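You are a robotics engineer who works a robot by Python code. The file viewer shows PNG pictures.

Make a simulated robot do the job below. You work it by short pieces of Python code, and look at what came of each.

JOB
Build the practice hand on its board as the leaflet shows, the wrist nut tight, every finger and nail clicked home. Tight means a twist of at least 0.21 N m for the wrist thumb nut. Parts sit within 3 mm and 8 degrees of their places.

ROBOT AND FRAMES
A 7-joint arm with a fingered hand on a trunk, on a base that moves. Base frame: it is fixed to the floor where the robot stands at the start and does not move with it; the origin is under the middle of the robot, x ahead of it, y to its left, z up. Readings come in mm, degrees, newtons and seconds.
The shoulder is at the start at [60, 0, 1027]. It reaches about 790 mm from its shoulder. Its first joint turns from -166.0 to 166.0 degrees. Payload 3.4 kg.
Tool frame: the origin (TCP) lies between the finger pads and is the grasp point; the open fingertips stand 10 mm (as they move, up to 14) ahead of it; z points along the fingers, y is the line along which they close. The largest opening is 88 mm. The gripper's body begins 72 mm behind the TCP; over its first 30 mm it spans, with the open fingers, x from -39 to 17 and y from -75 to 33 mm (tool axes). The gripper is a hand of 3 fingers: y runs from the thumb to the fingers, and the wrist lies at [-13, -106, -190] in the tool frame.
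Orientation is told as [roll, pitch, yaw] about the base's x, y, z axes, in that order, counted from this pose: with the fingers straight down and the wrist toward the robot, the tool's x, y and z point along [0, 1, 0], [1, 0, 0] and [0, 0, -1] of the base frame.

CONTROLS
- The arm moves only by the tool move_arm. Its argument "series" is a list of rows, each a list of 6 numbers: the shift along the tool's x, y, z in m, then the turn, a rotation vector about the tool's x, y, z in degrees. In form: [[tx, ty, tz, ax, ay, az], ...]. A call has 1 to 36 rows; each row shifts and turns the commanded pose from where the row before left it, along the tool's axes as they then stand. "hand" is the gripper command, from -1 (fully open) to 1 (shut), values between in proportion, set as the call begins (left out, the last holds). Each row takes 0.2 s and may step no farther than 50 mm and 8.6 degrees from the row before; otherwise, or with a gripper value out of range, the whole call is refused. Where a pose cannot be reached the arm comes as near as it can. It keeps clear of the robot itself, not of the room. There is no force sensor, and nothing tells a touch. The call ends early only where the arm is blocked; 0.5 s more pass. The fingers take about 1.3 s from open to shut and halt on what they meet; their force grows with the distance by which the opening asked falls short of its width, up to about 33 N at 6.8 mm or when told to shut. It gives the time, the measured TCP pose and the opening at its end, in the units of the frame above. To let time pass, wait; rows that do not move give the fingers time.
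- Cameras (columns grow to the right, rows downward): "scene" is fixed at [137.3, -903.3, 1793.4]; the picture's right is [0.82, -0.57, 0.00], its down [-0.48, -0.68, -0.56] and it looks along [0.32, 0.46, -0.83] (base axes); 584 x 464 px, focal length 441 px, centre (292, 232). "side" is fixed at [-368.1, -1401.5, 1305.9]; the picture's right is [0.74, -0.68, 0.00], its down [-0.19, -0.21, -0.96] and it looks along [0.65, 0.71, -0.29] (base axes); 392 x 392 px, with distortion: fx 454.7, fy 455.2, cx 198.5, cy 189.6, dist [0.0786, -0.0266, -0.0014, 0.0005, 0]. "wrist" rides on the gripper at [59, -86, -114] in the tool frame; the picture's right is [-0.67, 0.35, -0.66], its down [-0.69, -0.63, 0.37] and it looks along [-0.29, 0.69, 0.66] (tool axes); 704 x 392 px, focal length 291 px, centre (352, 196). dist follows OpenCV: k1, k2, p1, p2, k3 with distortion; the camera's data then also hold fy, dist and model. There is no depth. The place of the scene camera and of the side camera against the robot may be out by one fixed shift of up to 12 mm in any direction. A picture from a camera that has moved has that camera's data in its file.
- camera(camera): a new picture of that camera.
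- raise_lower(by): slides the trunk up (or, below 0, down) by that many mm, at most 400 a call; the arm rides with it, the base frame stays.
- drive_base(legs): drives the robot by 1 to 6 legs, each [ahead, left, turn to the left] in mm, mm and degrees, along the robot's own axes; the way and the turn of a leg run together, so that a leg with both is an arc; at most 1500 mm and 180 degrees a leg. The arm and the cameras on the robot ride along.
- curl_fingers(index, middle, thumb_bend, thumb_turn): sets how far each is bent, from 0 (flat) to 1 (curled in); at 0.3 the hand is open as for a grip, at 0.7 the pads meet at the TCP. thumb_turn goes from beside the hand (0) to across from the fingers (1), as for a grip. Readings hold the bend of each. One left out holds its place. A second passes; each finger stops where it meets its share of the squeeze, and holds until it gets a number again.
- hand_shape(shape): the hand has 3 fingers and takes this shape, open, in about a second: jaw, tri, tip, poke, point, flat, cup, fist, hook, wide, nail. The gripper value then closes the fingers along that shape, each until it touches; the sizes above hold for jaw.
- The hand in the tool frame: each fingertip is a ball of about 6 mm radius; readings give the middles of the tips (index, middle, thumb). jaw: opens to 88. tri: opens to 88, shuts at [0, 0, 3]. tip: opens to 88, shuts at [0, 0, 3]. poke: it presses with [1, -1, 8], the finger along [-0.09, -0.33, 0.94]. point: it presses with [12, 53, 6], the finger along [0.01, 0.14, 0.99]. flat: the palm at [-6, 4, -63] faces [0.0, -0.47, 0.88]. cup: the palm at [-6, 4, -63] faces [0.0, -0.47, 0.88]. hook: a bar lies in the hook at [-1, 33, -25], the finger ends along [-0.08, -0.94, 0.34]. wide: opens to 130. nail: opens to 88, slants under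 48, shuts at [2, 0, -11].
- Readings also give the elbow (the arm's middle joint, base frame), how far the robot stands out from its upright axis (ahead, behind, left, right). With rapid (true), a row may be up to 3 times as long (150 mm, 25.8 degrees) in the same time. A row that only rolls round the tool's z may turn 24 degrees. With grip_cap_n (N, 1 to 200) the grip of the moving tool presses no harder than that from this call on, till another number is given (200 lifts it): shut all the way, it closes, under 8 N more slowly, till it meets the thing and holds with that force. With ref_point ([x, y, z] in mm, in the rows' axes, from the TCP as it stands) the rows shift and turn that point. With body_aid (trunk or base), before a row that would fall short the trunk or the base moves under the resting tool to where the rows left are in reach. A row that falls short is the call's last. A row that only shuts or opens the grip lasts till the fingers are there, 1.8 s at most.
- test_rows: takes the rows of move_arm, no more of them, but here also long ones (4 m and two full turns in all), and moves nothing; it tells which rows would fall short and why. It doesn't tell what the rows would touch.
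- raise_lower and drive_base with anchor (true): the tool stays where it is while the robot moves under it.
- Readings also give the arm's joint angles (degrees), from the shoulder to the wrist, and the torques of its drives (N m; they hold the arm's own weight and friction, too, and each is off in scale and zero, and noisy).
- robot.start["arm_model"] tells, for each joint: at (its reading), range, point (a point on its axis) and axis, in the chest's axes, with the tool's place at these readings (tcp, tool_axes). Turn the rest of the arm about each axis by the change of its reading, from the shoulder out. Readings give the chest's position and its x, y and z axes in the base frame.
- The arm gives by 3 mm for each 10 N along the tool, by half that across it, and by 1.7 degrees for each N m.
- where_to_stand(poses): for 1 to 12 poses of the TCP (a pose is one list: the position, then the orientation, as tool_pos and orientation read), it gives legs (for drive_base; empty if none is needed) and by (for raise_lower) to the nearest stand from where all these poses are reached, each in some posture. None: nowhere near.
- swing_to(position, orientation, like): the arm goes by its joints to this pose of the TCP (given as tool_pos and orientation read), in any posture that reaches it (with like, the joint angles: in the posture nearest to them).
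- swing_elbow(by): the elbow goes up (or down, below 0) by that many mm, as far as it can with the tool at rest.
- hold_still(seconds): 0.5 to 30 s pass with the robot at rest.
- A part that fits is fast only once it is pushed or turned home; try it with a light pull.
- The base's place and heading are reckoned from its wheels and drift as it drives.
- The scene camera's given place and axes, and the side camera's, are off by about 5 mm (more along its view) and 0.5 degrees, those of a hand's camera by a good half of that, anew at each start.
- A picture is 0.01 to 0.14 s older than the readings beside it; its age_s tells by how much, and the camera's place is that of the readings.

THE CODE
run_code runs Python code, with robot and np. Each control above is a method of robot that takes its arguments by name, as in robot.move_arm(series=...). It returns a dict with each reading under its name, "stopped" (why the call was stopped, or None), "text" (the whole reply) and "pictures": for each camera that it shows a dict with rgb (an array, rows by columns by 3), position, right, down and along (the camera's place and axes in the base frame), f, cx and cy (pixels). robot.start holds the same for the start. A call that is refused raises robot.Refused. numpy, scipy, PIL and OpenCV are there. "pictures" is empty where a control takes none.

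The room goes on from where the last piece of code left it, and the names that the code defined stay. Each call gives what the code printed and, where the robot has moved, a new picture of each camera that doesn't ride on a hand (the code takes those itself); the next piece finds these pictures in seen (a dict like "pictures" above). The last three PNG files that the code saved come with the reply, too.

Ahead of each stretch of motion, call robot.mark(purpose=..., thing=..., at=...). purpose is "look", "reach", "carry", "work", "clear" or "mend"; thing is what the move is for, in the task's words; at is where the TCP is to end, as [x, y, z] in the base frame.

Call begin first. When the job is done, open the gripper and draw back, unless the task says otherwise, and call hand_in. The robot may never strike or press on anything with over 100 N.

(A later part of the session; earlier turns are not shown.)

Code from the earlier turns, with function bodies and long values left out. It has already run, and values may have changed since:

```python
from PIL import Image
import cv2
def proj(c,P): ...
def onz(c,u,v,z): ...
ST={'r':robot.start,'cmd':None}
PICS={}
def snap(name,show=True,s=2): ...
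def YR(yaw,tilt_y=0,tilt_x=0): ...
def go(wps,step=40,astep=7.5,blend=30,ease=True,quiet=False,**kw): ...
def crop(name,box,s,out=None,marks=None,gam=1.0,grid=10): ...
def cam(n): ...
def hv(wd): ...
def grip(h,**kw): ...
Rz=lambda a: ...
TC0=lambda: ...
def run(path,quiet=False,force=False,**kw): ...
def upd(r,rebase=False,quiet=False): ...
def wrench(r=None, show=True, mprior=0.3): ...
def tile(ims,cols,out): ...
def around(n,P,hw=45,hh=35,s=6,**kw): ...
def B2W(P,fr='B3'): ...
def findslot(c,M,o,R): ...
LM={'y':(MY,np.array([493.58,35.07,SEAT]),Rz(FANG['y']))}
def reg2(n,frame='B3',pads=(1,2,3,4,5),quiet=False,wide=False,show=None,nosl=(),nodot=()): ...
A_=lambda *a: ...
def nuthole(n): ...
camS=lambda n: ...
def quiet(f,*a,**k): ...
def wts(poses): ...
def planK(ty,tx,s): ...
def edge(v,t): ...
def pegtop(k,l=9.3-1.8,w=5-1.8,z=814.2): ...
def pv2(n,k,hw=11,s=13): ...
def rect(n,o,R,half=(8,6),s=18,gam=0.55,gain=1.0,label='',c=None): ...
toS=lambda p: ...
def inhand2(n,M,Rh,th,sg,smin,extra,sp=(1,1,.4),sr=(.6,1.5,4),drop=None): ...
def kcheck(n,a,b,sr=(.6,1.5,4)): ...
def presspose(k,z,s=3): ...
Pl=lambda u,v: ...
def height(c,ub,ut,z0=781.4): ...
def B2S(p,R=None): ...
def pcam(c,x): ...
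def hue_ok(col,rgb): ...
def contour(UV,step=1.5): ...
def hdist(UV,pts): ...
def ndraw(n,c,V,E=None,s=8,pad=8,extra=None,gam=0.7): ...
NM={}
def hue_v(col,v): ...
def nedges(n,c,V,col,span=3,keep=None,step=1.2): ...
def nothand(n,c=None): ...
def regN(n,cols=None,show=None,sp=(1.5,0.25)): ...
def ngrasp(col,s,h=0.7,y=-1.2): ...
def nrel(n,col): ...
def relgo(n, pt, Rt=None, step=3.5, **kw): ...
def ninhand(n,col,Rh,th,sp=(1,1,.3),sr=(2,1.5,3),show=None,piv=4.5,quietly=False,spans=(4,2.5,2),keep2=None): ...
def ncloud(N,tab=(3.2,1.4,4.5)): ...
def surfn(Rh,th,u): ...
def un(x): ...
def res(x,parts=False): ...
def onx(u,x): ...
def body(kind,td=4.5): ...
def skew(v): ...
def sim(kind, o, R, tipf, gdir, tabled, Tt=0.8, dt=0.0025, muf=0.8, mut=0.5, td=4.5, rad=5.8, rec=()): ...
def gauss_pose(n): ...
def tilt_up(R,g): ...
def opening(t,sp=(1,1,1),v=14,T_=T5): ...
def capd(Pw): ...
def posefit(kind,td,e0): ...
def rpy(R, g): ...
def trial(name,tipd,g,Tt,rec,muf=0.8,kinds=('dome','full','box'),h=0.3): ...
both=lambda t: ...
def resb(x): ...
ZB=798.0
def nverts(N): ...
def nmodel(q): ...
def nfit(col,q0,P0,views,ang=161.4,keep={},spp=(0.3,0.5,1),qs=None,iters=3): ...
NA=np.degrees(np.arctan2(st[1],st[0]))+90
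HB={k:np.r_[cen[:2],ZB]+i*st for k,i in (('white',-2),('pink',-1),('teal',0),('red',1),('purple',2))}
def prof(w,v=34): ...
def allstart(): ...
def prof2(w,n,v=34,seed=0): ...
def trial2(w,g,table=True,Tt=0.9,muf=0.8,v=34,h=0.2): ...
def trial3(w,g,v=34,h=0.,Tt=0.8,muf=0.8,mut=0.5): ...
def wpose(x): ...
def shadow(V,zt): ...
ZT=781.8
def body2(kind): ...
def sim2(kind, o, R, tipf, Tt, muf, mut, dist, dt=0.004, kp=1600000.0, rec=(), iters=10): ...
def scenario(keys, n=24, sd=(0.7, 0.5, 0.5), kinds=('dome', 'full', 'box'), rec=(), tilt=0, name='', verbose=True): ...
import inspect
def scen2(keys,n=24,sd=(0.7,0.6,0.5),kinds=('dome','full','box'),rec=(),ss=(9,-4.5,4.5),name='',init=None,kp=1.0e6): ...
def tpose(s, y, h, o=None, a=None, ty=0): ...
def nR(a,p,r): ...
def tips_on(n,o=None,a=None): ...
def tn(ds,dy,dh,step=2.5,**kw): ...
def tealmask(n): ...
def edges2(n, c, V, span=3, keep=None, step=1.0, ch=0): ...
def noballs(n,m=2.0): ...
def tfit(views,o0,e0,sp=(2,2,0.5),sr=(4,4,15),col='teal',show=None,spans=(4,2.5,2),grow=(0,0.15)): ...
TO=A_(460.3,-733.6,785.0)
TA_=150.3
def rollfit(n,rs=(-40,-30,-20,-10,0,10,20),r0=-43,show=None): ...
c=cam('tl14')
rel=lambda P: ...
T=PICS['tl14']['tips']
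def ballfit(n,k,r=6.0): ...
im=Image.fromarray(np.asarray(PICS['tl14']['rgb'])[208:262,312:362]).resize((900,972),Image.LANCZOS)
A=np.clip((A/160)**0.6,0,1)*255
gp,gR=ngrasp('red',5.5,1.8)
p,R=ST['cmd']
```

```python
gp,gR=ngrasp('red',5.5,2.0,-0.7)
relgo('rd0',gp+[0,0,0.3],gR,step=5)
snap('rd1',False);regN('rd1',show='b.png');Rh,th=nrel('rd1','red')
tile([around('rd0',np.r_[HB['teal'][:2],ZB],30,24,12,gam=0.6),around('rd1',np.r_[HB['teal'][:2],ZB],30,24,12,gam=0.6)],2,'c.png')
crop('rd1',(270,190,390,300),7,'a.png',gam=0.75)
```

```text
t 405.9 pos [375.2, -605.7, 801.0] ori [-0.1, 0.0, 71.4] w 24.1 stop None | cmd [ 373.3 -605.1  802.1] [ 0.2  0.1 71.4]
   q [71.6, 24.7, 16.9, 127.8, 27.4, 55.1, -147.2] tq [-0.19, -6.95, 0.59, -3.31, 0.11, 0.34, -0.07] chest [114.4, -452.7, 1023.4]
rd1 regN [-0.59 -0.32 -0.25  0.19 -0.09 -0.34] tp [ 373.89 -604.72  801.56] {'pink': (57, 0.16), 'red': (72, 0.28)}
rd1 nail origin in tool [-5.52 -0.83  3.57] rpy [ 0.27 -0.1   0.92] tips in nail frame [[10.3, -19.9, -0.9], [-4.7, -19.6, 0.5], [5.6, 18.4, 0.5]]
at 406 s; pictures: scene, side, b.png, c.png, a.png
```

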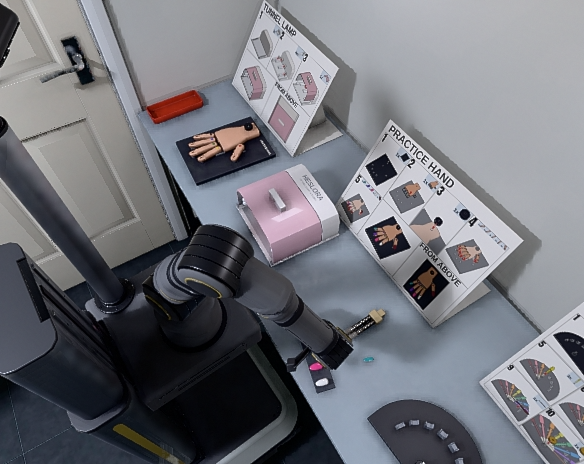

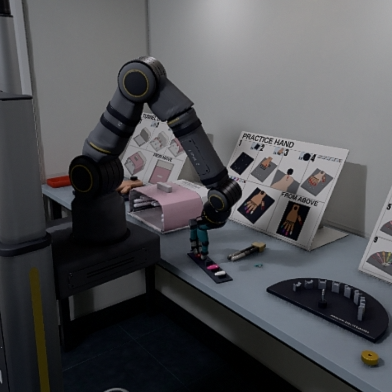

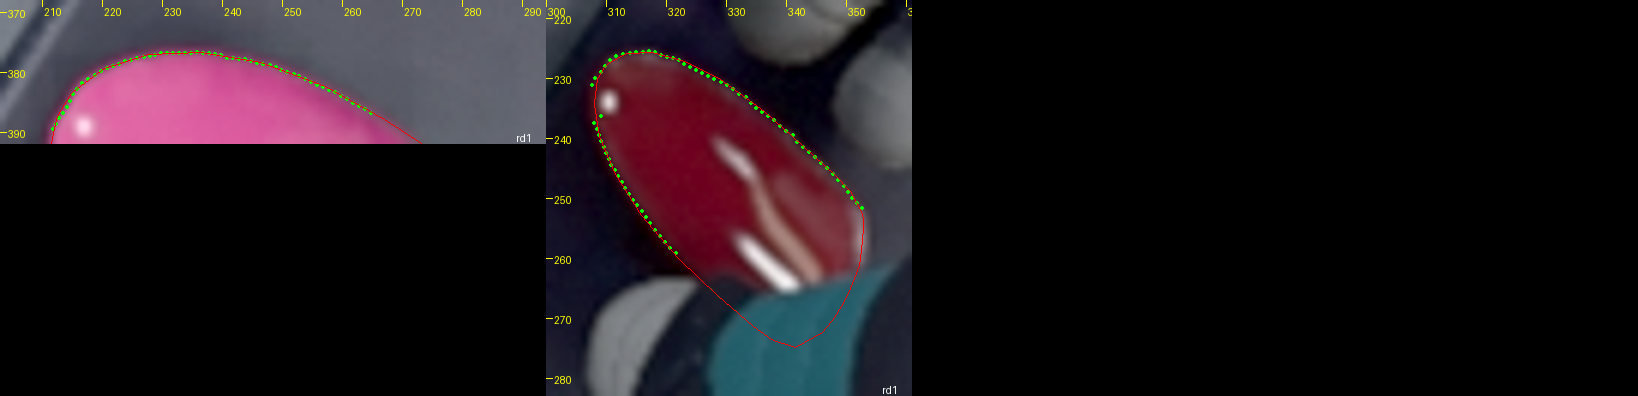

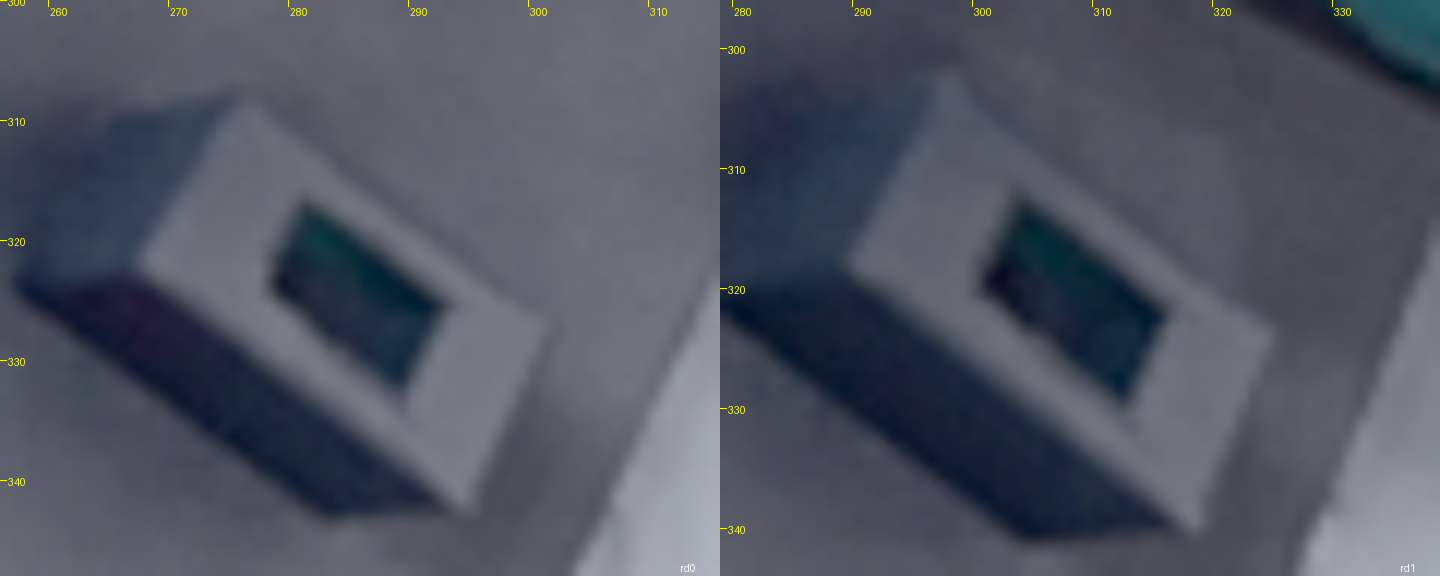

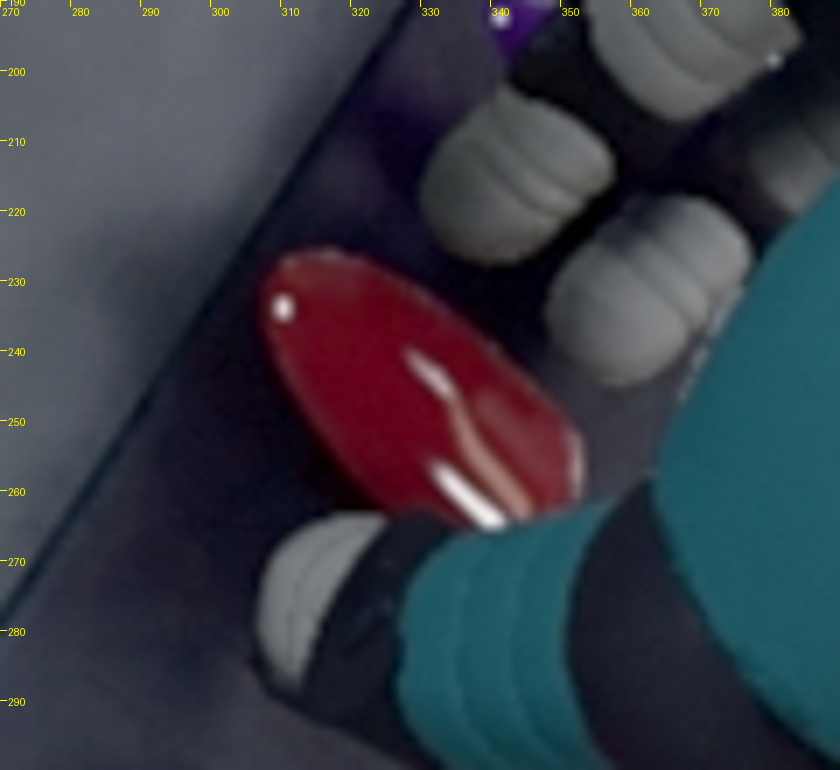

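```python
relN=lambda P,col='teal':((np.array(P)-np.r_[HB[col][:2],ZB])@Rz(NA)).round(2)
for n,pts in [('rd0',[(281.3,316.8),(293.3,325.6),(289.5,333),(278,323.7),(276,308),(301.5,327),(295.3,342.8),(267.3,322.5)]),('rd1',[(304,312),(316.3,322),(312.3,329.7),(300.3,320),(297.5,302.5),(325.3,323.5),(319,340.7),(289.5,318)])]:
    print(n,[relN(onz(cam(n),u,v,ZB))[:2].tolist() for u,v in pts])
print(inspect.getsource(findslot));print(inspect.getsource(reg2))
print({k:(v if not isinstance(v,dict) else list(v.keys())) for k,v in LM.items()})
```

```text
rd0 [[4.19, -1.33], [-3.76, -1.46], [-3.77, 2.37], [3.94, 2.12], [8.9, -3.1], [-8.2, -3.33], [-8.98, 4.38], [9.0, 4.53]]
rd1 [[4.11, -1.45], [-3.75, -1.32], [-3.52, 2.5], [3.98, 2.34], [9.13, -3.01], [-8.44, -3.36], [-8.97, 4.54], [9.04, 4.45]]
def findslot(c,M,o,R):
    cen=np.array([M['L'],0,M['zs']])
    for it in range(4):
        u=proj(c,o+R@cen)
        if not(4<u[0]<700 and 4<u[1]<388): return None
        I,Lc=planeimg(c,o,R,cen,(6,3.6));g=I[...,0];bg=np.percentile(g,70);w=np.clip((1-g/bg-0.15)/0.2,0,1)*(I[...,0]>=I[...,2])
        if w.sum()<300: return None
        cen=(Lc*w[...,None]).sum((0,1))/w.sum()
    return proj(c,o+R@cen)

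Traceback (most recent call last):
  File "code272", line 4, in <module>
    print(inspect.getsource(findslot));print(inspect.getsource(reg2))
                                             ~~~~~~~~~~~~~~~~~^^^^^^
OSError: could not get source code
at 406 s; pictures: none, as the robot has not moved
```

```python
p,R=ST['cmd'];go([(p+[0,0,1.7],R)],step=2,blend=1)
snap('rd2',False);regN('rd2');Rh,th=nrel('rd2','red')
```

```text
t 406.7 pos [375.0, -605.7, 803.4] ori [-0.1, 0.0, 71.4] w 24.4 stop None | cmd [ 373.3 -605.1  803.8] [ 0.2  0.1 71.4]
   q [71.7, 24.2, 17.0, 128.0, 27.5, 55.2, -147.2] tq [-0.13, -7.49, 0.56, -3.0, 0.13, 0.48, -0.01] chest [114.5, -452.6, 1023.4]
rd2 regN [-1.14 -0.27 -0.22  0.27 -0.07 -0.08] tp [ 373.66 -604.3   802.82] {'pink': (55, 0.16), 'red': (71, 0.47), 'purple': (13, 1.14)}
rd2 nail origin in tool [-5.87 -1.18  4.82] rpy [ 0.26 -0.08  0.7 ] tips in nail frame [[10.7, -20.2, 0.4], [-2.9, -20.2, 2.3], [6.7, 18.0, 2.1]]
at 407 s; pictures: scene, side
```

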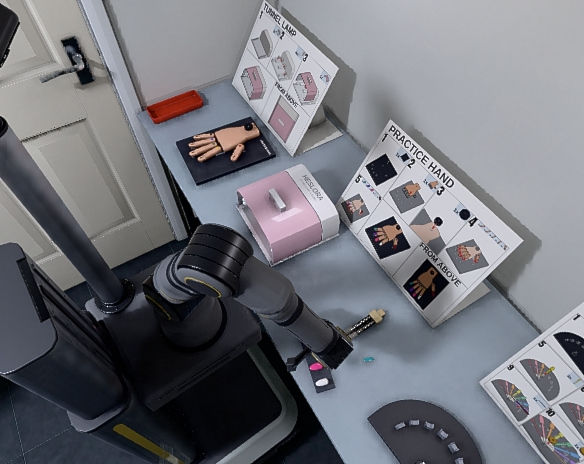

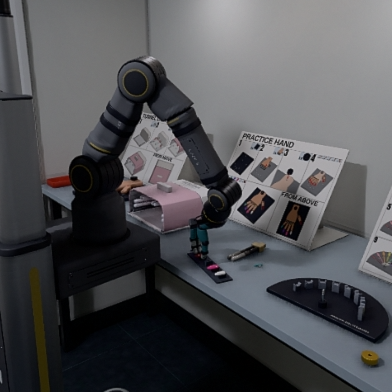

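```python
grip(1,grip_cap_n=3)
snap('rd3',False);regN('rd3',cols=['pink','purple']);Rh3,th3=nrel('rd3','red')
print(ST['r']['time_s'])
Rh3,th3=ninhand('rd3','red',Rh,th,show='b.png')
tile([crop(n,(280,195,380,295),7,gam=0.7) for n in ['rd2','rd3']],2,'a.png')
```

```text
t 407.9 pos [374.3, -605.6, 804.6] ori [-0.1, 0.0, 71.4] w 8.7 stop None | cmd [ 373.3 -605.1  803.8] [ 0.2  0.1 71.4]
   q [71.7, 24.1, 17.0, 128.0, 27.5, 55.3, -147.1] tq [-0.31, -7.12, 0.57, -2.73, 0.06, 0.28, -0.01] chest [114.4, -452.6, 1023.4]
   tips [[4.6, 9.0, 3.7], [-9.1, 11.5, 3.5], [-0.1, -13.3, 3.2]] bend [0.67, 0.65, 0.65, 1.0]
rd3 regN [-0.33  0.07 -0.69  0.04 -0.02 -0.16] tp [ 373.11 -604.23  803.98] {'pink': (54, 0.16), 'purple': (25, 0.53)}
rd3 nail origin in tool [-6.4  -1.04  6.  ] rpy [ 0.05 -0.13  0.74] tips in nail frame [[10.9, -10.2, 2.3], [-2.9, -12.5, 2.5], [6.5, 12.2, 2.8]]
407.9
rd3 nail in hand dx [ 0.14  0.84 -0.06  1.61  0.28  0.77 -0.13] N 54 rms 0.44 origin [-5.74 -1.97  4.85] rpy [1.87 0.18 1.47]
at 408 s; pictures: scene, side, b.png, a.png
```

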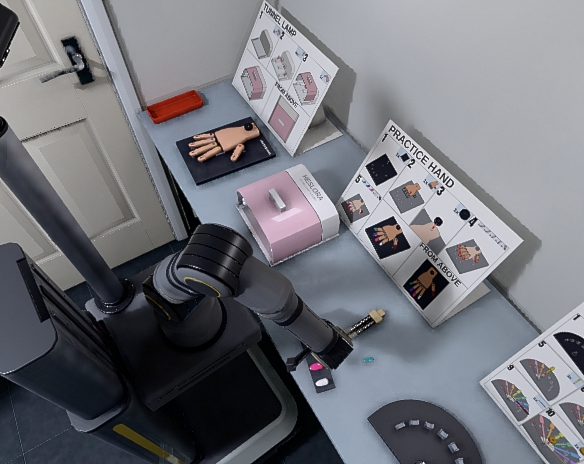

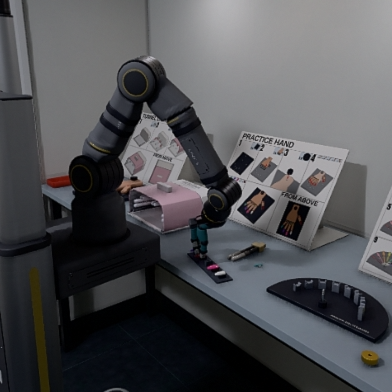

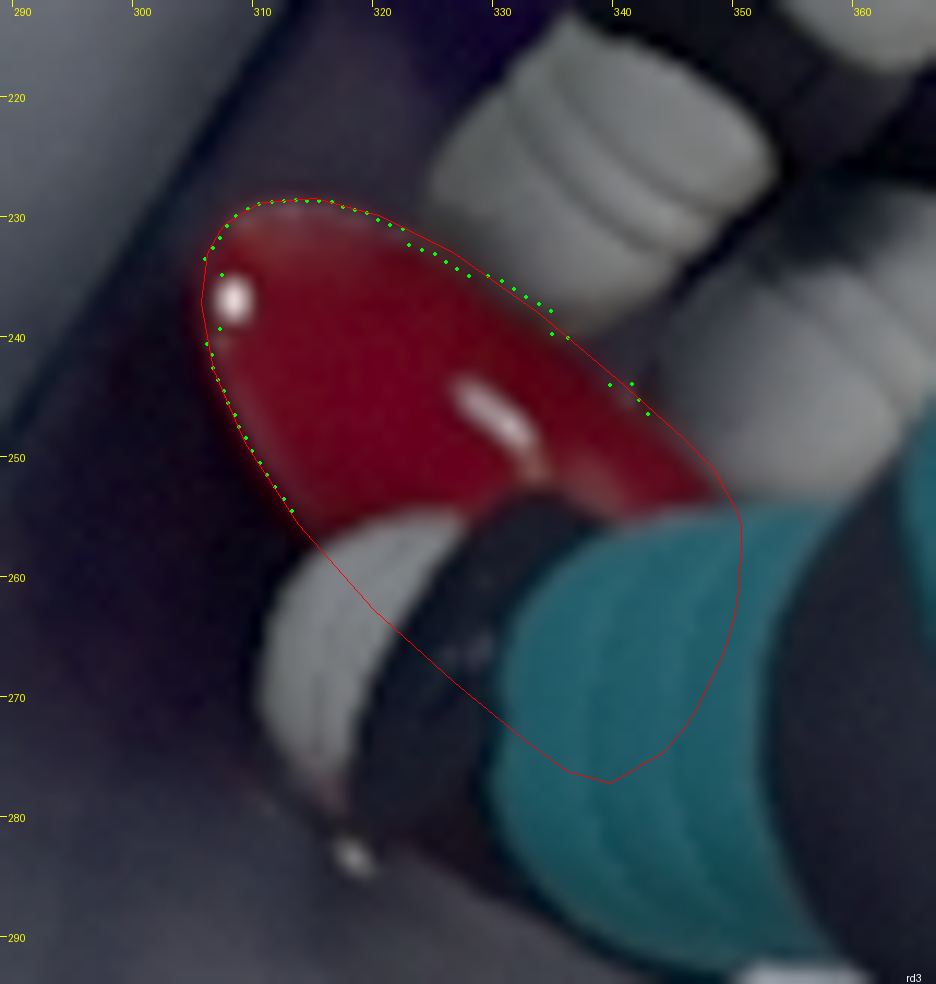

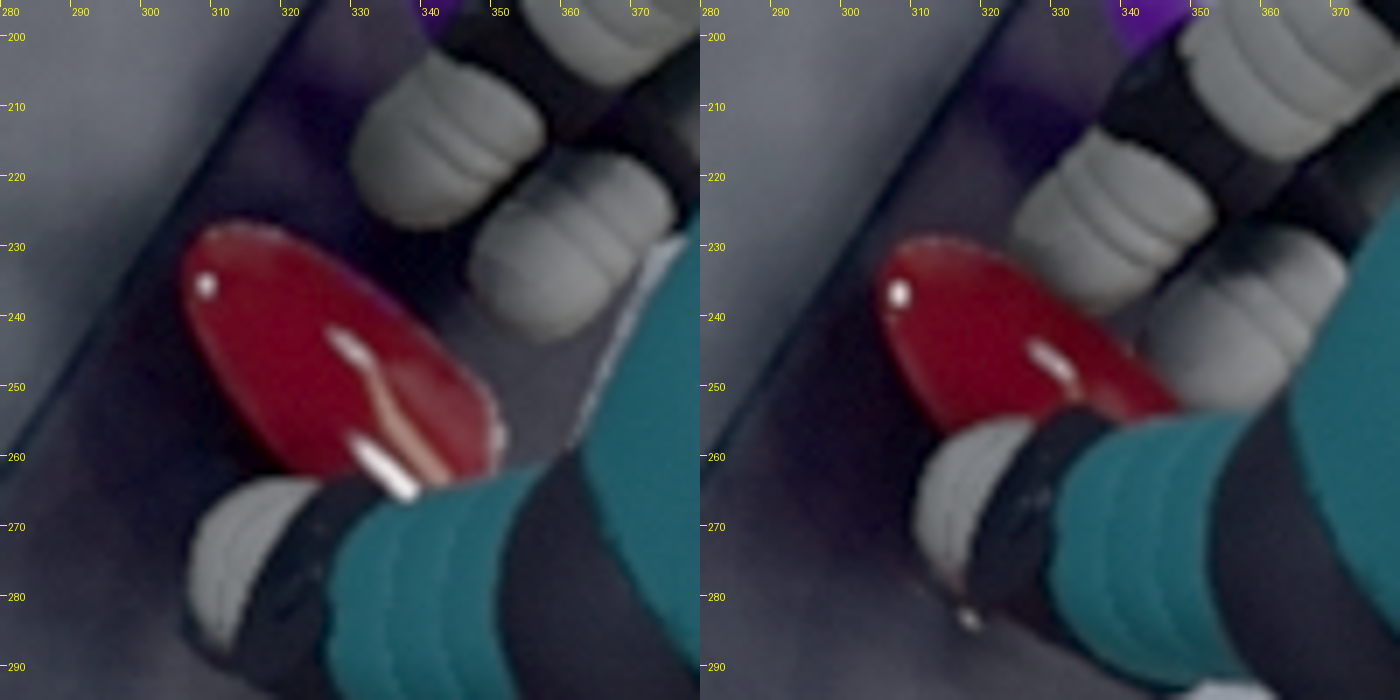

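```python
wrench()
def shift(n0,n1,box):
    a=cv2.cvtColor(np.asarray(PICS[n0]['rgb']),cv2.COLOR_RGB2GRAY).astype(np.float32);b=cv2.cvtColor(np.asarray(PICS[n1]['rgb']),cv2.COLOR_RGB2GRAY).astype(np.float32)
    x0,y0,x1,y1=box;W=np.array([[1,0,x0],[0,1,y0]],np.float32)
    cc,W=cv2.findTransformECC(a[y0:y1,x0:x1],b,W,cv2.MOTION_TRANSLATION,(3,100,1e-6),None,3);return (W[:,2]-[x0,y0]).round(2),round(cc,3)
for nm,box in [('block',(275,298,328,345)),('pink',(205,368,270,390)),('red',(302,224,322,246)),('lamp',(372,10,520,110)),('leaflet',(580,160,620,200)),('tube',(375,345,480,388)),('table edge',(230,100,280,180))]:
    try: print(nm,shift('rd1','rd2',box),shift('rd2','rd3',box))
    except Exception as e: print(nm,'x')
c=cam('rd2')
for nm,P in [('block',np.r_[HB['teal'][:2],ZB]),('red',NM['red'][1]+Rz(NA)@[18,0,2])]:
    print(nm,[(proj(c,P-d)-proj(c,P)).round(2) for d in (Rz(NA)[:,0],-Rz(NA)[:,1],A_(0,0,1))])
```

```text
F [-0.1  0.6 -2.1] Mz -0.03 +- 0.06 resid [ 0.09  0.34 -0.02  0.61 -0.04 -0.11 -0.  ]
block (array([-1.8,  0.9]), 0.989) (array([-0.3,  0.5]), 0.961)
pink (array([-1.6,  0.8]), 0.996) (array([0. , 0.3]), 0.998)
red (array([-1.1,  1.6]), 0.972) (array([-0.9,  1.3]), 0.934)
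lamp (array([-0.6,  0.9]), 0.996) (array([-0.3,  0.5]), 0.997)
leaflet (array([-0.7,  0.5]), 0.981) (array([-0.3,  0.2]), 0.994)
tube (array([-1.8,  0.5]), 0.991) (array([-0.5, -0.3]), 0.989)
table edge (array([ 0. , -0.1]), 0.998) (array([0.5, 0.7]), 0.996)
block [array([1.6, 1.2]), array([-1. ,  2.1]), array([-1.2,  0.2])]
red [array([1.4, 1.2]), array([-0.8,  1.4]), array([-1.1,  0.5])]
at 408 s; pictures: none, as the robot has not moved
```

```python
robot.mark(purpose='carry',thing='dark red nail',at=[float(x) for x in B2W(A_(520.9,-19.8,824))])
p,R=ST['cmd'];go([(p+[0,0,2.6],R)],step=1.5,blend=1)
snap('rd4',False);regN('rd4',cols=['pink','purple']);print(PICS['rd4']['tips'].tolist(),PICS['rd4']['width'])
for nm,box in [('block',(275,298,328,345)),('pink',(205,368,270,390)),('red',(302,224,322,246))]:
    try: print(nm,shift('rd3','rd4',box))
    except Exception as e: print(nm,'x')
Rh4,th4=ninhand('rd4','red',Rh,A_(-5.8,-1.7,5.4),sr=(4,3,3))
tile([crop(n,(280,195,380,295),7,gam=0.7) for n in ['rd3','rd4']],2,'a.png')
```

```text
t 409.3 pos [375.2, -604.9, 803.8] ori [-0.1, 0.0, 71.4] w 9.7 stop None | cmd [ 373.3 -605.1  806.4] [ 0.2  0.1 71.4]
   q [71.6, 23.8, 17.1, 128.0, 27.6, 55.5, -146.9] tq [-0.45, -6.99, 0.79, -2.88, 0.2, 0.34, -0.05] chest [114.4, -452.7, 1023.4]
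rd4 regN [-0.98 -0.02  0.43  0.   -0.    0.08] tp [ 373.7  -603.87  805.39] {'pink': (53, 0.16), 'purple': (24, 0.53)}
[[5.1, 8.0, 2.2], [-9.1, 9.2, 3.2], [0.6, -12.0, 1.6]] 9.7
block (array([-3.3,  0.5]), 0.988)
pink (array([-3.8,  0.3]), 0.995)
red (array([-2.1,  1. ]), 0.983)
rd4 nail in hand dx [ 0.82  1.47 -0.1   4.64  0.45 -0.7  -0.09] N 52 rms 0.31 origin [-5.   -3.28  5.45] rpy [4.9  0.4  0.02]
at 409 s; pictures: scene, side, a.png
```

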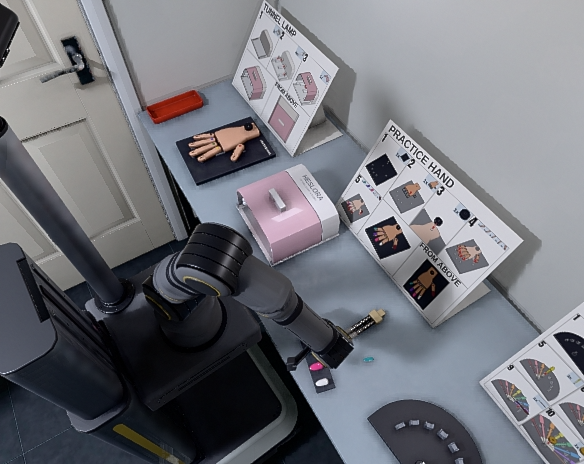

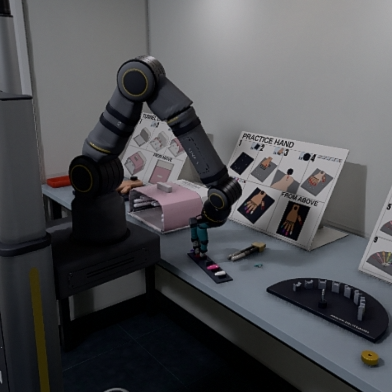

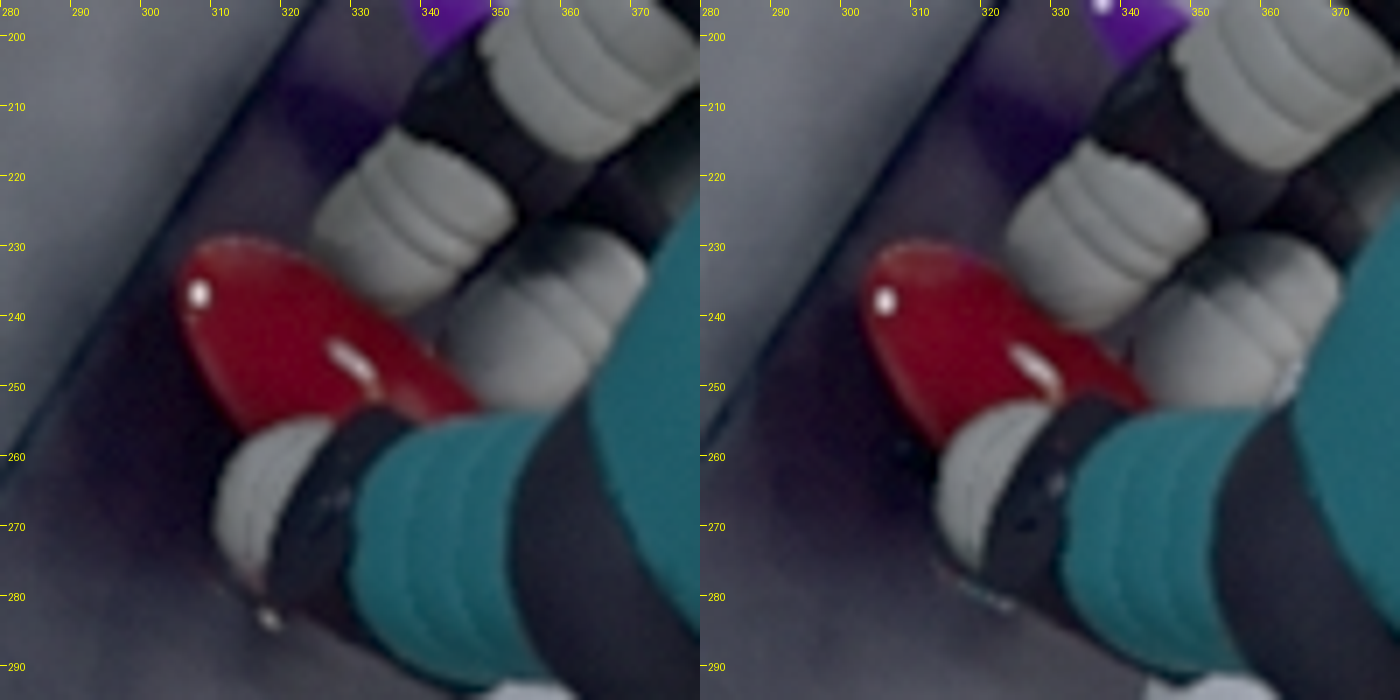

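```python
robot.mark(purpose='mend',thing='dark red nail',at=[373.9,-603.6,801.7])
p,R=ST['cmd']
run([(p,R),(p,R),(p+[0.1,0.2,-1.5],R),(p+[0.2,0.5,-3.4],R),(p+[0.2,0.6,-4.0],R)],hand=hv(23))
snap('rd5',False);regN('rd5');Rh,th=nrel('rd5','red')
for nm,box in [('block',(275,298,328,345)),('pink',(205,368,270,390)),('red',(302,224,345,262))]:
    try: print(nm,shift('rd1','rd5',box))
    except Exception as e: print(nm,'x')
tile([crop(n,(280,195,380,295),7,gam=0.7) for n in ['rd1','rd5']],2,'a.png')
```

```text
t 411.6 pos [376.2, -605.4, 801.5] ori [-0.1, 0.0, 71.4] w 24.2 stop None | cmd [ 373.5 -604.5  802.4] [ 0.2  0.1 71.4]
   q [71.6, 24.6, 17.0, 127.8, 27.5, 55.0, -147.2] tq [-0.32, -6.92, 0.54, -3.29, 0.12, 0.42, -0.04] chest [114.5, -452.7, 1023.4]
rd5 regN [-1.63  0.64 -0.26  0.05  0.04 -0.02] tp [ 373.6  -604.03  801.59] {'pink': (53, 0.17), 'red': (70, 0.3), 'purple': (14, 0.65)}
rd5 nail origin in tool [-6.01 -1.4   3.6 ] rpy [ 0.08 -0.07  0.6 ] tips in nail frame [[11.2, -18.6, 0.1], [-3.8, -18.5, 1.0], [6.1, 16.4, 2.0]]
block (array([-0.5,  1.1]), 0.99)
pink (array([-1.1,  1.5]), 0.996)
red (array([-0. ,  0.9]), 0.973)
at 412 s; pictures: scene, side, a.png
```

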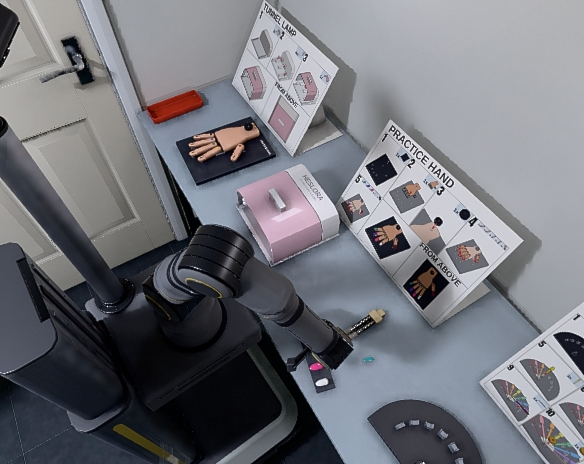

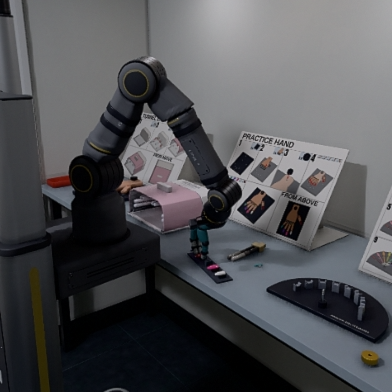

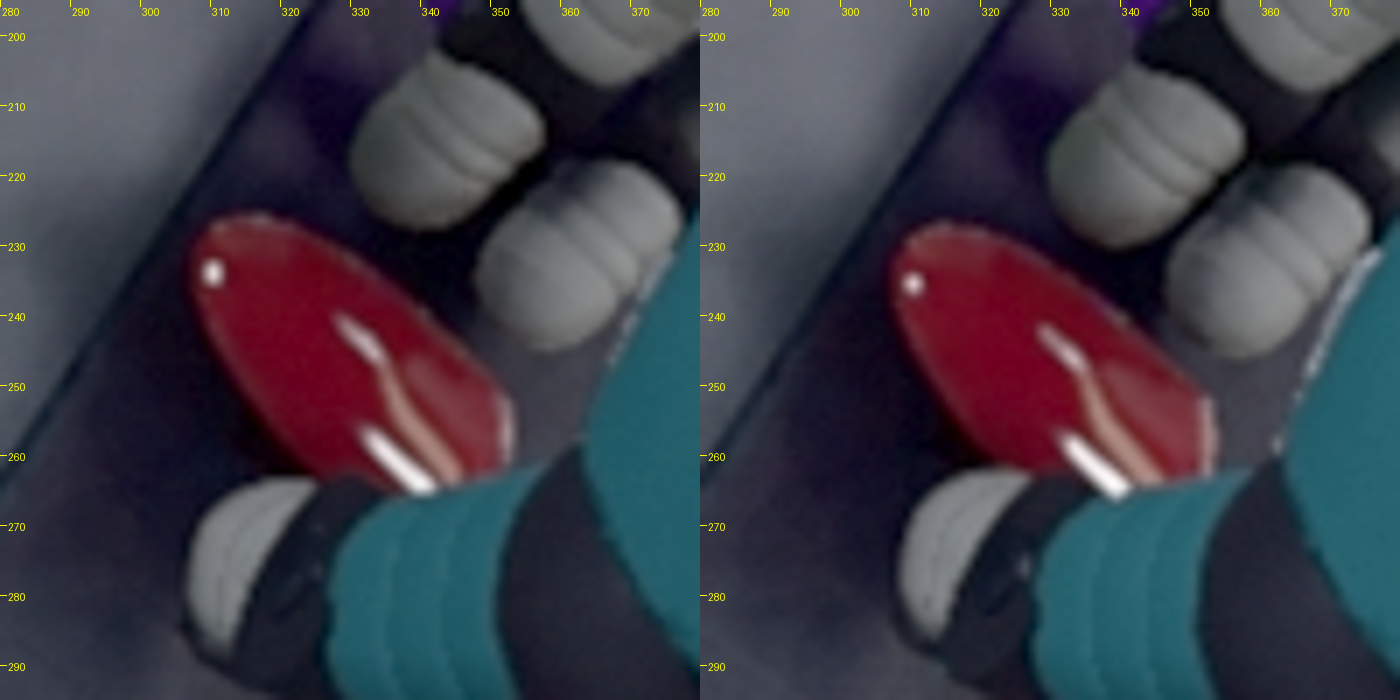

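```python
grip(1,grip_cap_n=3)
snap('rd6',False);regN('rd6',cols=['pink','purple']);nrel('rd6','red');wrench()
for nm,box in [('block',(275,298,328,345)),('pink',(205,368,270,390)),('red',(304,224,324,246))]:
    try: print(nm,shift('rd5','rd6',box))
    except Exception as e: print(nm,'x')
tile([crop(n,(285,205,375,295),8,gam=0.6) for n in ['rd3','rd6']],2,'a.png')
```

```text
t 412.8 pos [376.3, -605.6, 801.5] ori [-0.1, 0.0, 71.4] w 15.3 stop None | cmd [ 373.5 -604.5  802.4] [ 0.2  0.1 71.4]
   q [71.6, 24.6, 17.0, 127.8, 27.5, 55.0, -147.2] tq [-0.29, -7.52, 0.59, -3.0, 0.12, 0.45, -0.01] chest [114.5, -452.6, 1023.4]
   tips [[5.8, 11.0, 2.5], [-8.9, 11.8, 3.4], [-0.6, -15.0, 2.4]] bend [0.66, 0.65, 0.61, 1.0]
rd6 regN [-1.99  1.02 -0.39 -0.06  0.02  0.24] tp [ 373.35 -603.85  801.49] {'pink': (53, 0.15), 'purple': (16, 0.42)}
rd6 nail origin in tool [-6.29 -1.51  3.51] rpy [-0.03 -0.13  0.34] tips in nail frame [[12.0, -12.6, 1.0], [-2.7, -13.3, 0.1], [5.8, 13.5, 1.1]]
   F [-0.2  0.4 -0.1] Mz -0.01 +- 0.06 resid [ 0.11 -0.02 -0.01  0.32  0.02  0.07 -0.  ]
block (array([-0.3,  0. ]), 0.981)
pink (array([-0.5,  0.1]), 0.997)
red (array([ 0.1, -0.8]), 0.959)
at 413 s; pictures: scene, side, a.png
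```

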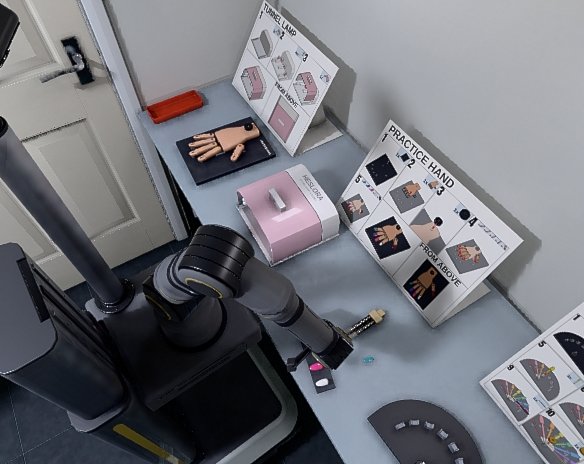

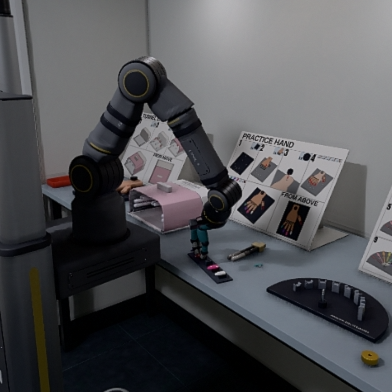

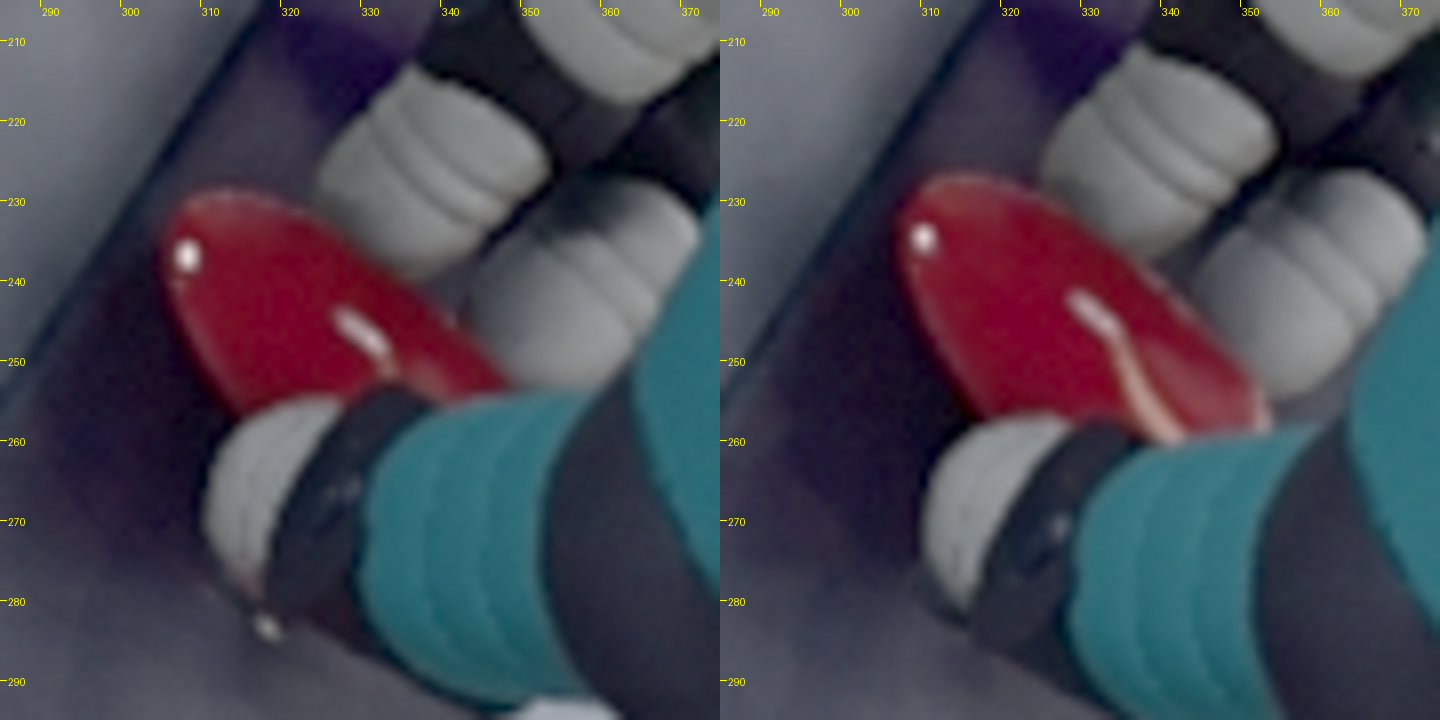

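```python
robot.mark(purpose='carry',thing='dark red nail',at=[float(x) for x in B2W(A_(520.9,-19.8,823))])
p,R=ST['cmd'];go([(p+[0,0,2.6],R)],step=1.5,blend=1)
snap('rd7',False);regN('rd7',cols=['pink','purple']);print(PICS['rd7']['tips'].tolist(),PICS['rd7']['width']);wrench()
for nm,box in [('block',(275,298,328,345)),('pink',(205,368,270,390)),('red',(304,224,324,246)),('red mid',(322,238,350,256))]:
    try: print(nm,shift('rd6','rd7',box))
    except Exception as e: print(nm,'x')
tile([crop(n,(285,205,375,295),8,gam=0.6) for n in ['rd6','rd7']],2,'a.png')
```

```text
t 414.0 pos [375.2, -604.0, 805.1] ori [-0.1, 0.0, 71.4] w 12.2 stop None | cmd [ 373.5 -604.5  805. ] [ 0.2  0.1 71.4]
   q [71.6, 23.9, 17.0, 128.0, 27.6, 55.5, -147.0] tq [-0.25, -7.49, 0.51, -3.14, 0.13, 0.37, -0.02] chest [114.5, -452.6, 1023.4]
rd7 regN [-1.8   0.33 -0.3  -0.04  0.01  0.21] tp [ 373.28 -603.38  804.8 ] {'pink': (49, 0.11), 'purple': (17, 0.59)}
[[4.3, 8.9, 2.5], [-10.6, 9.3, 3.4], [-0.5, -13.6, 2.3]] 12.2
   F [-0.1  0.1 -0.3] Mz -0.02 +- 0.06 resid [ 0.15 -0.05 -0.07  0.22  0.03 -0.02 -0.01]
block (array([-4. ,  1.8]), 0.977)
pink (array([-3.2,  1.3]), 0.994)
red (array([-1.4, -0.1]), 0.874)
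red mid (array([ 0.3, -1.4]), 0.865)
at 414 s; pictures: scene, side, a.png
```

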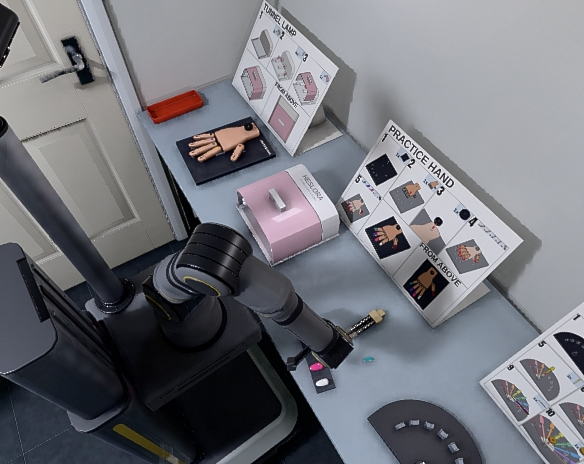

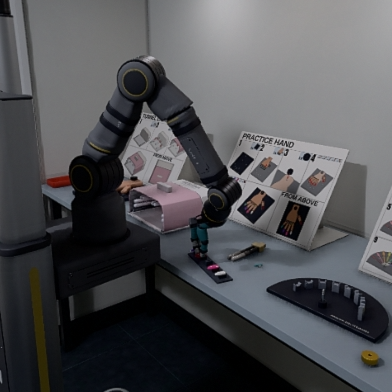

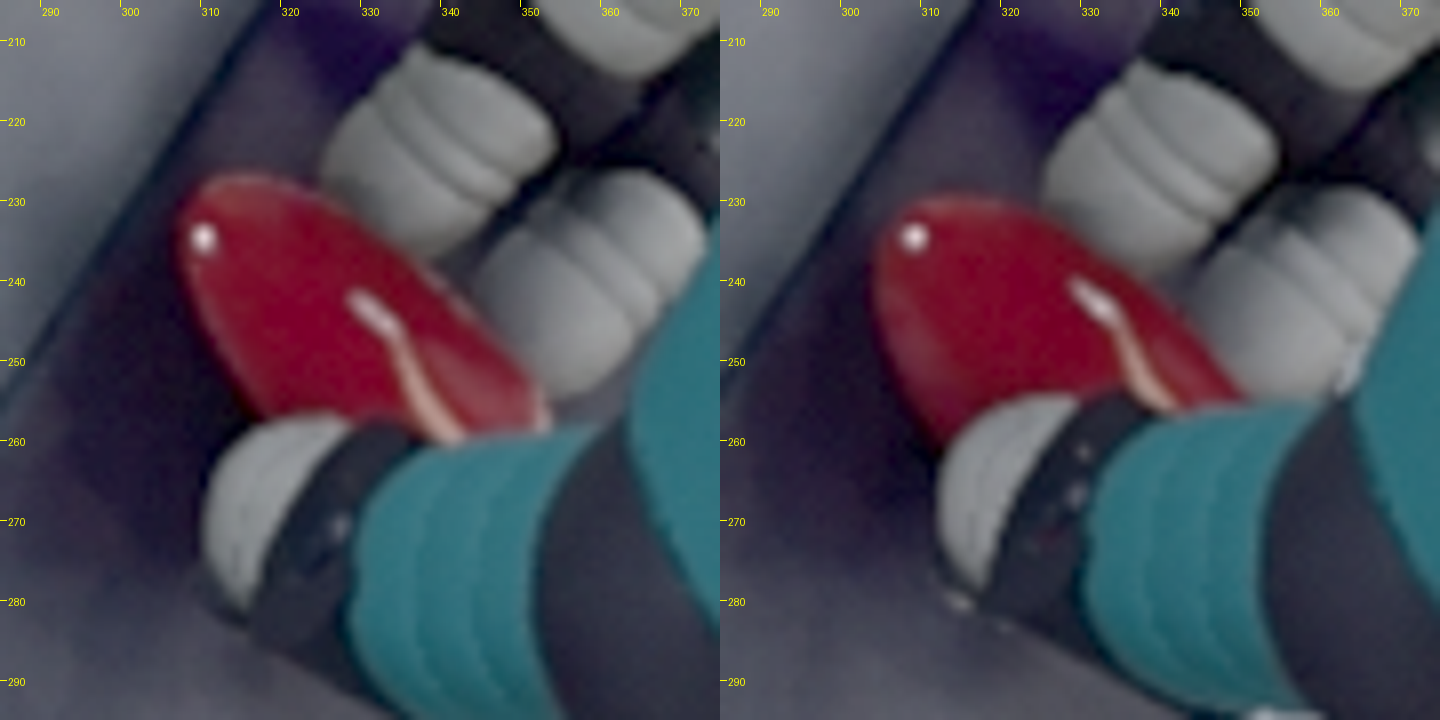

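```python
print(ST['r']['time_s'])
r=upd(robot.hold_still(seconds=2));snap('rd8',False);regN('rd8',cols=['pink','purple']);print(PICS['rd8']['tips'].tolist(),PICS['rd8']['width'])
for nm,box in [('block',(275,298,328,345)),('red',(302,226,324,250)),('red mid',(322,238,345,253)),('thumb',(308,254,335,284)),('index',(324,210,356,232)),('middle',(344,228,370,250))]:
    try: print(nm,shift('rd7','rd8',box))
    except Exception as e: print(nm,'x')
Rh6,th6=nrel('rd6','red')
a6=ninhand('rd6','red',Rh6,th6,sp=(.5,1,.2),sr=(10,2,2))
for z in (3.5,4.5,5.5,6.5): a8=ninhand('rd8','red',Rh6,np.r_[th6[:2],z],sp=(1,1.5,.1),sr=(20,5,3),show='b.png')
print(nrel('rd8','red')[1])
```

```text
414.0
t 416.0 pos [375.3, -604.0, 805.5] ori [-0.1, 0.0, 71.4] w 6.4 stop None | cmd [ 373.5 -604.5  805. ] [ 0.2  0.1 71.4]
   q [71.6, 23.8, 17.1, 128.0, 27.6, 55.5, -147.0] tq [-0.16, -6.75, 0.31, -2.75, -0.04, 0.24, 0.0] chest [114.5, -452.6, 1023.4]
rd8 regN [-3.04 -1.9   0.23 -0.03  0.01  0.34] tp [ 372.17 -605.6   805.76] {'pink': (68, 0.16), 'purple': (25, 0.47)}
[[4.4, 5.7, 3.4], [-8.6, 5.9, 3.4], [-0.5, -11.6, 1.7]] 6.4
block (array([ 1.5, -4.5]), 0.991)
red (array([ 2.9, -2.5]), 0.372)
red mid x
thumb (array([ 2.7, -4.7]), 0.989)
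index (array([-2.3,  4.3]), 0.89)
middle (array([1.4, 0.1]), 0.731)
rd6 nail origin in tool [-6.29 -1.51  3.51] rpy [-0.03 -0.13  0.34] tips in nail frame [[12.0, -12.6, 1.0], [-2.7, -13.3, 0.1], [5.8, 13.5, 1.1]]
rd6 nail in hand dx [ 0.64  0.18 -0.03  2.81  0.12 -0.57  0.05] N 63 rms 0.37 origin [-5.66 -1.76  3.53] rpy [ 2.78 -0.   -0.23]
rd8 nail in hand dx [  0.12   0.12  -0.   -10.44  -0.15   0.16   0.08] N 55 rms 0.92 origin [-6.17 -1.53  3.5 ] rpy [-10.47  -0.27   0.5 ]
rd8 nail in hand dx [ -0.17  -0.85   0.   -11.12  -0.24   1.27   0.07] N 55 rms 0.92 origin [-6.45 -0.46  4.5 ] rpy [-11.16  -0.25   1.62]
rd8 nail in hand dx [ -0.46  -1.62   0.01 -11.87  -0.49   1.69   0.05] N 56 rms 0.90 origin [-6.74  0.35  5.51] rpy [-11.91  -0.45   2.06]
rd8 nail in hand dx [ -0.98  -2.34   0.01 -12.83   0.37   1.3    0.07] N 55 rms 1.03 origin [-7.26  1.04  6.44] rpy [-12.86   0.38   1.59]
rd8 nail origin in tool [-6.85  0.51  7.77] rpy [-0.01 -0.09  0.24] tips in nail frame [[11.2, -5.2, 4.4], [-1.8, -5.4, 4.4], [6.4, 12.1, 6.1]]
[-6.9  0.5  7.8]
at 416 s; pictures: scene, side, b.png
```

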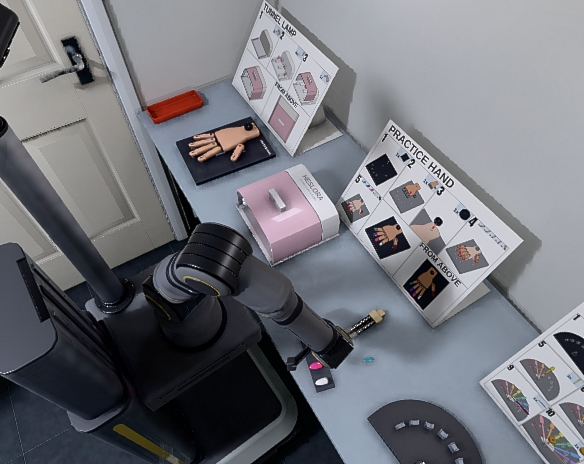

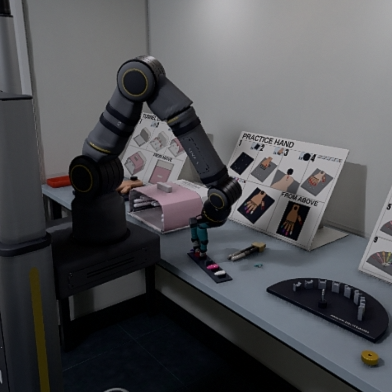

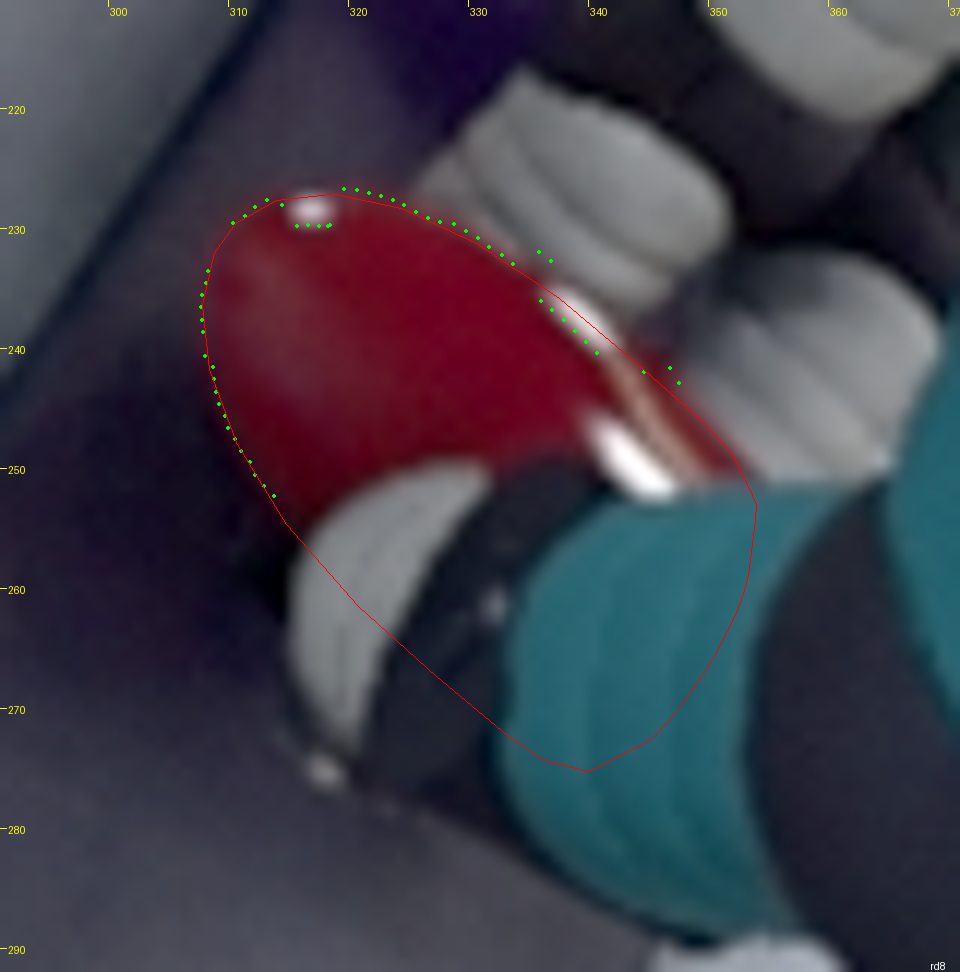

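```python
print(ST['r']['bend'],ST['r']['time_s'])
robot.mark(purpose='mend',thing='dark red nail',at=[375.,-604.,805.])
r=upd(robot.curl_fingers(index=0.57,middle=0.57));print(r['fingertips'],r['bend'])
snap('rd9',False);regN('rd9',cols=['pink','purple']);nrel('rd9','red')
tile([crop(n,(275,195,385,345),6,gam=0.6) for n in ['rd8','rd9']],2,'a.png')
```

```text
[0.7, 0.7, 0.65, 1.0] 416.0
t 417.4 pos [375.1, -604.2, 805.1] ori [-0.1, 0.0, 71.4] w 6.2 stop None | cmd [ 373.5 -604.5  805. ] [ 0.2  0.1 71.4]
   q [71.6, 23.9, 17.0, 128.0, 27.5, 55.5, -147.0] tq [-0.43, -7.01, 0.77, -2.84, 0.19, 0.46, -0.01] chest [114.4, -452.7, 1023.4]
[[5.7, 8.4, 3.9], [-9.1, 8.8, 3.0], [-0.5, -11.6, 1.7]] [0.68, 0.67, 0.65, 1.0]
rd9 regN [-2.77 -1.99  0.08  0.   -0.02  0.15] tp [ 372.25 -605.91  805.22] {'pink': (68, 0.17), 'purple': (22, 0.64)}
rd9 nail origin in tool [-6.68  0.8   7.23] rpy [ 0.02 -0.09  0.44] tips in nail frame [[12.3, -7.7, 3.3], [-2.5, -8.0, 4.2], [6.3, 12.4, 5.5]]
at 417 s; pictures: scene, side, a.png
```

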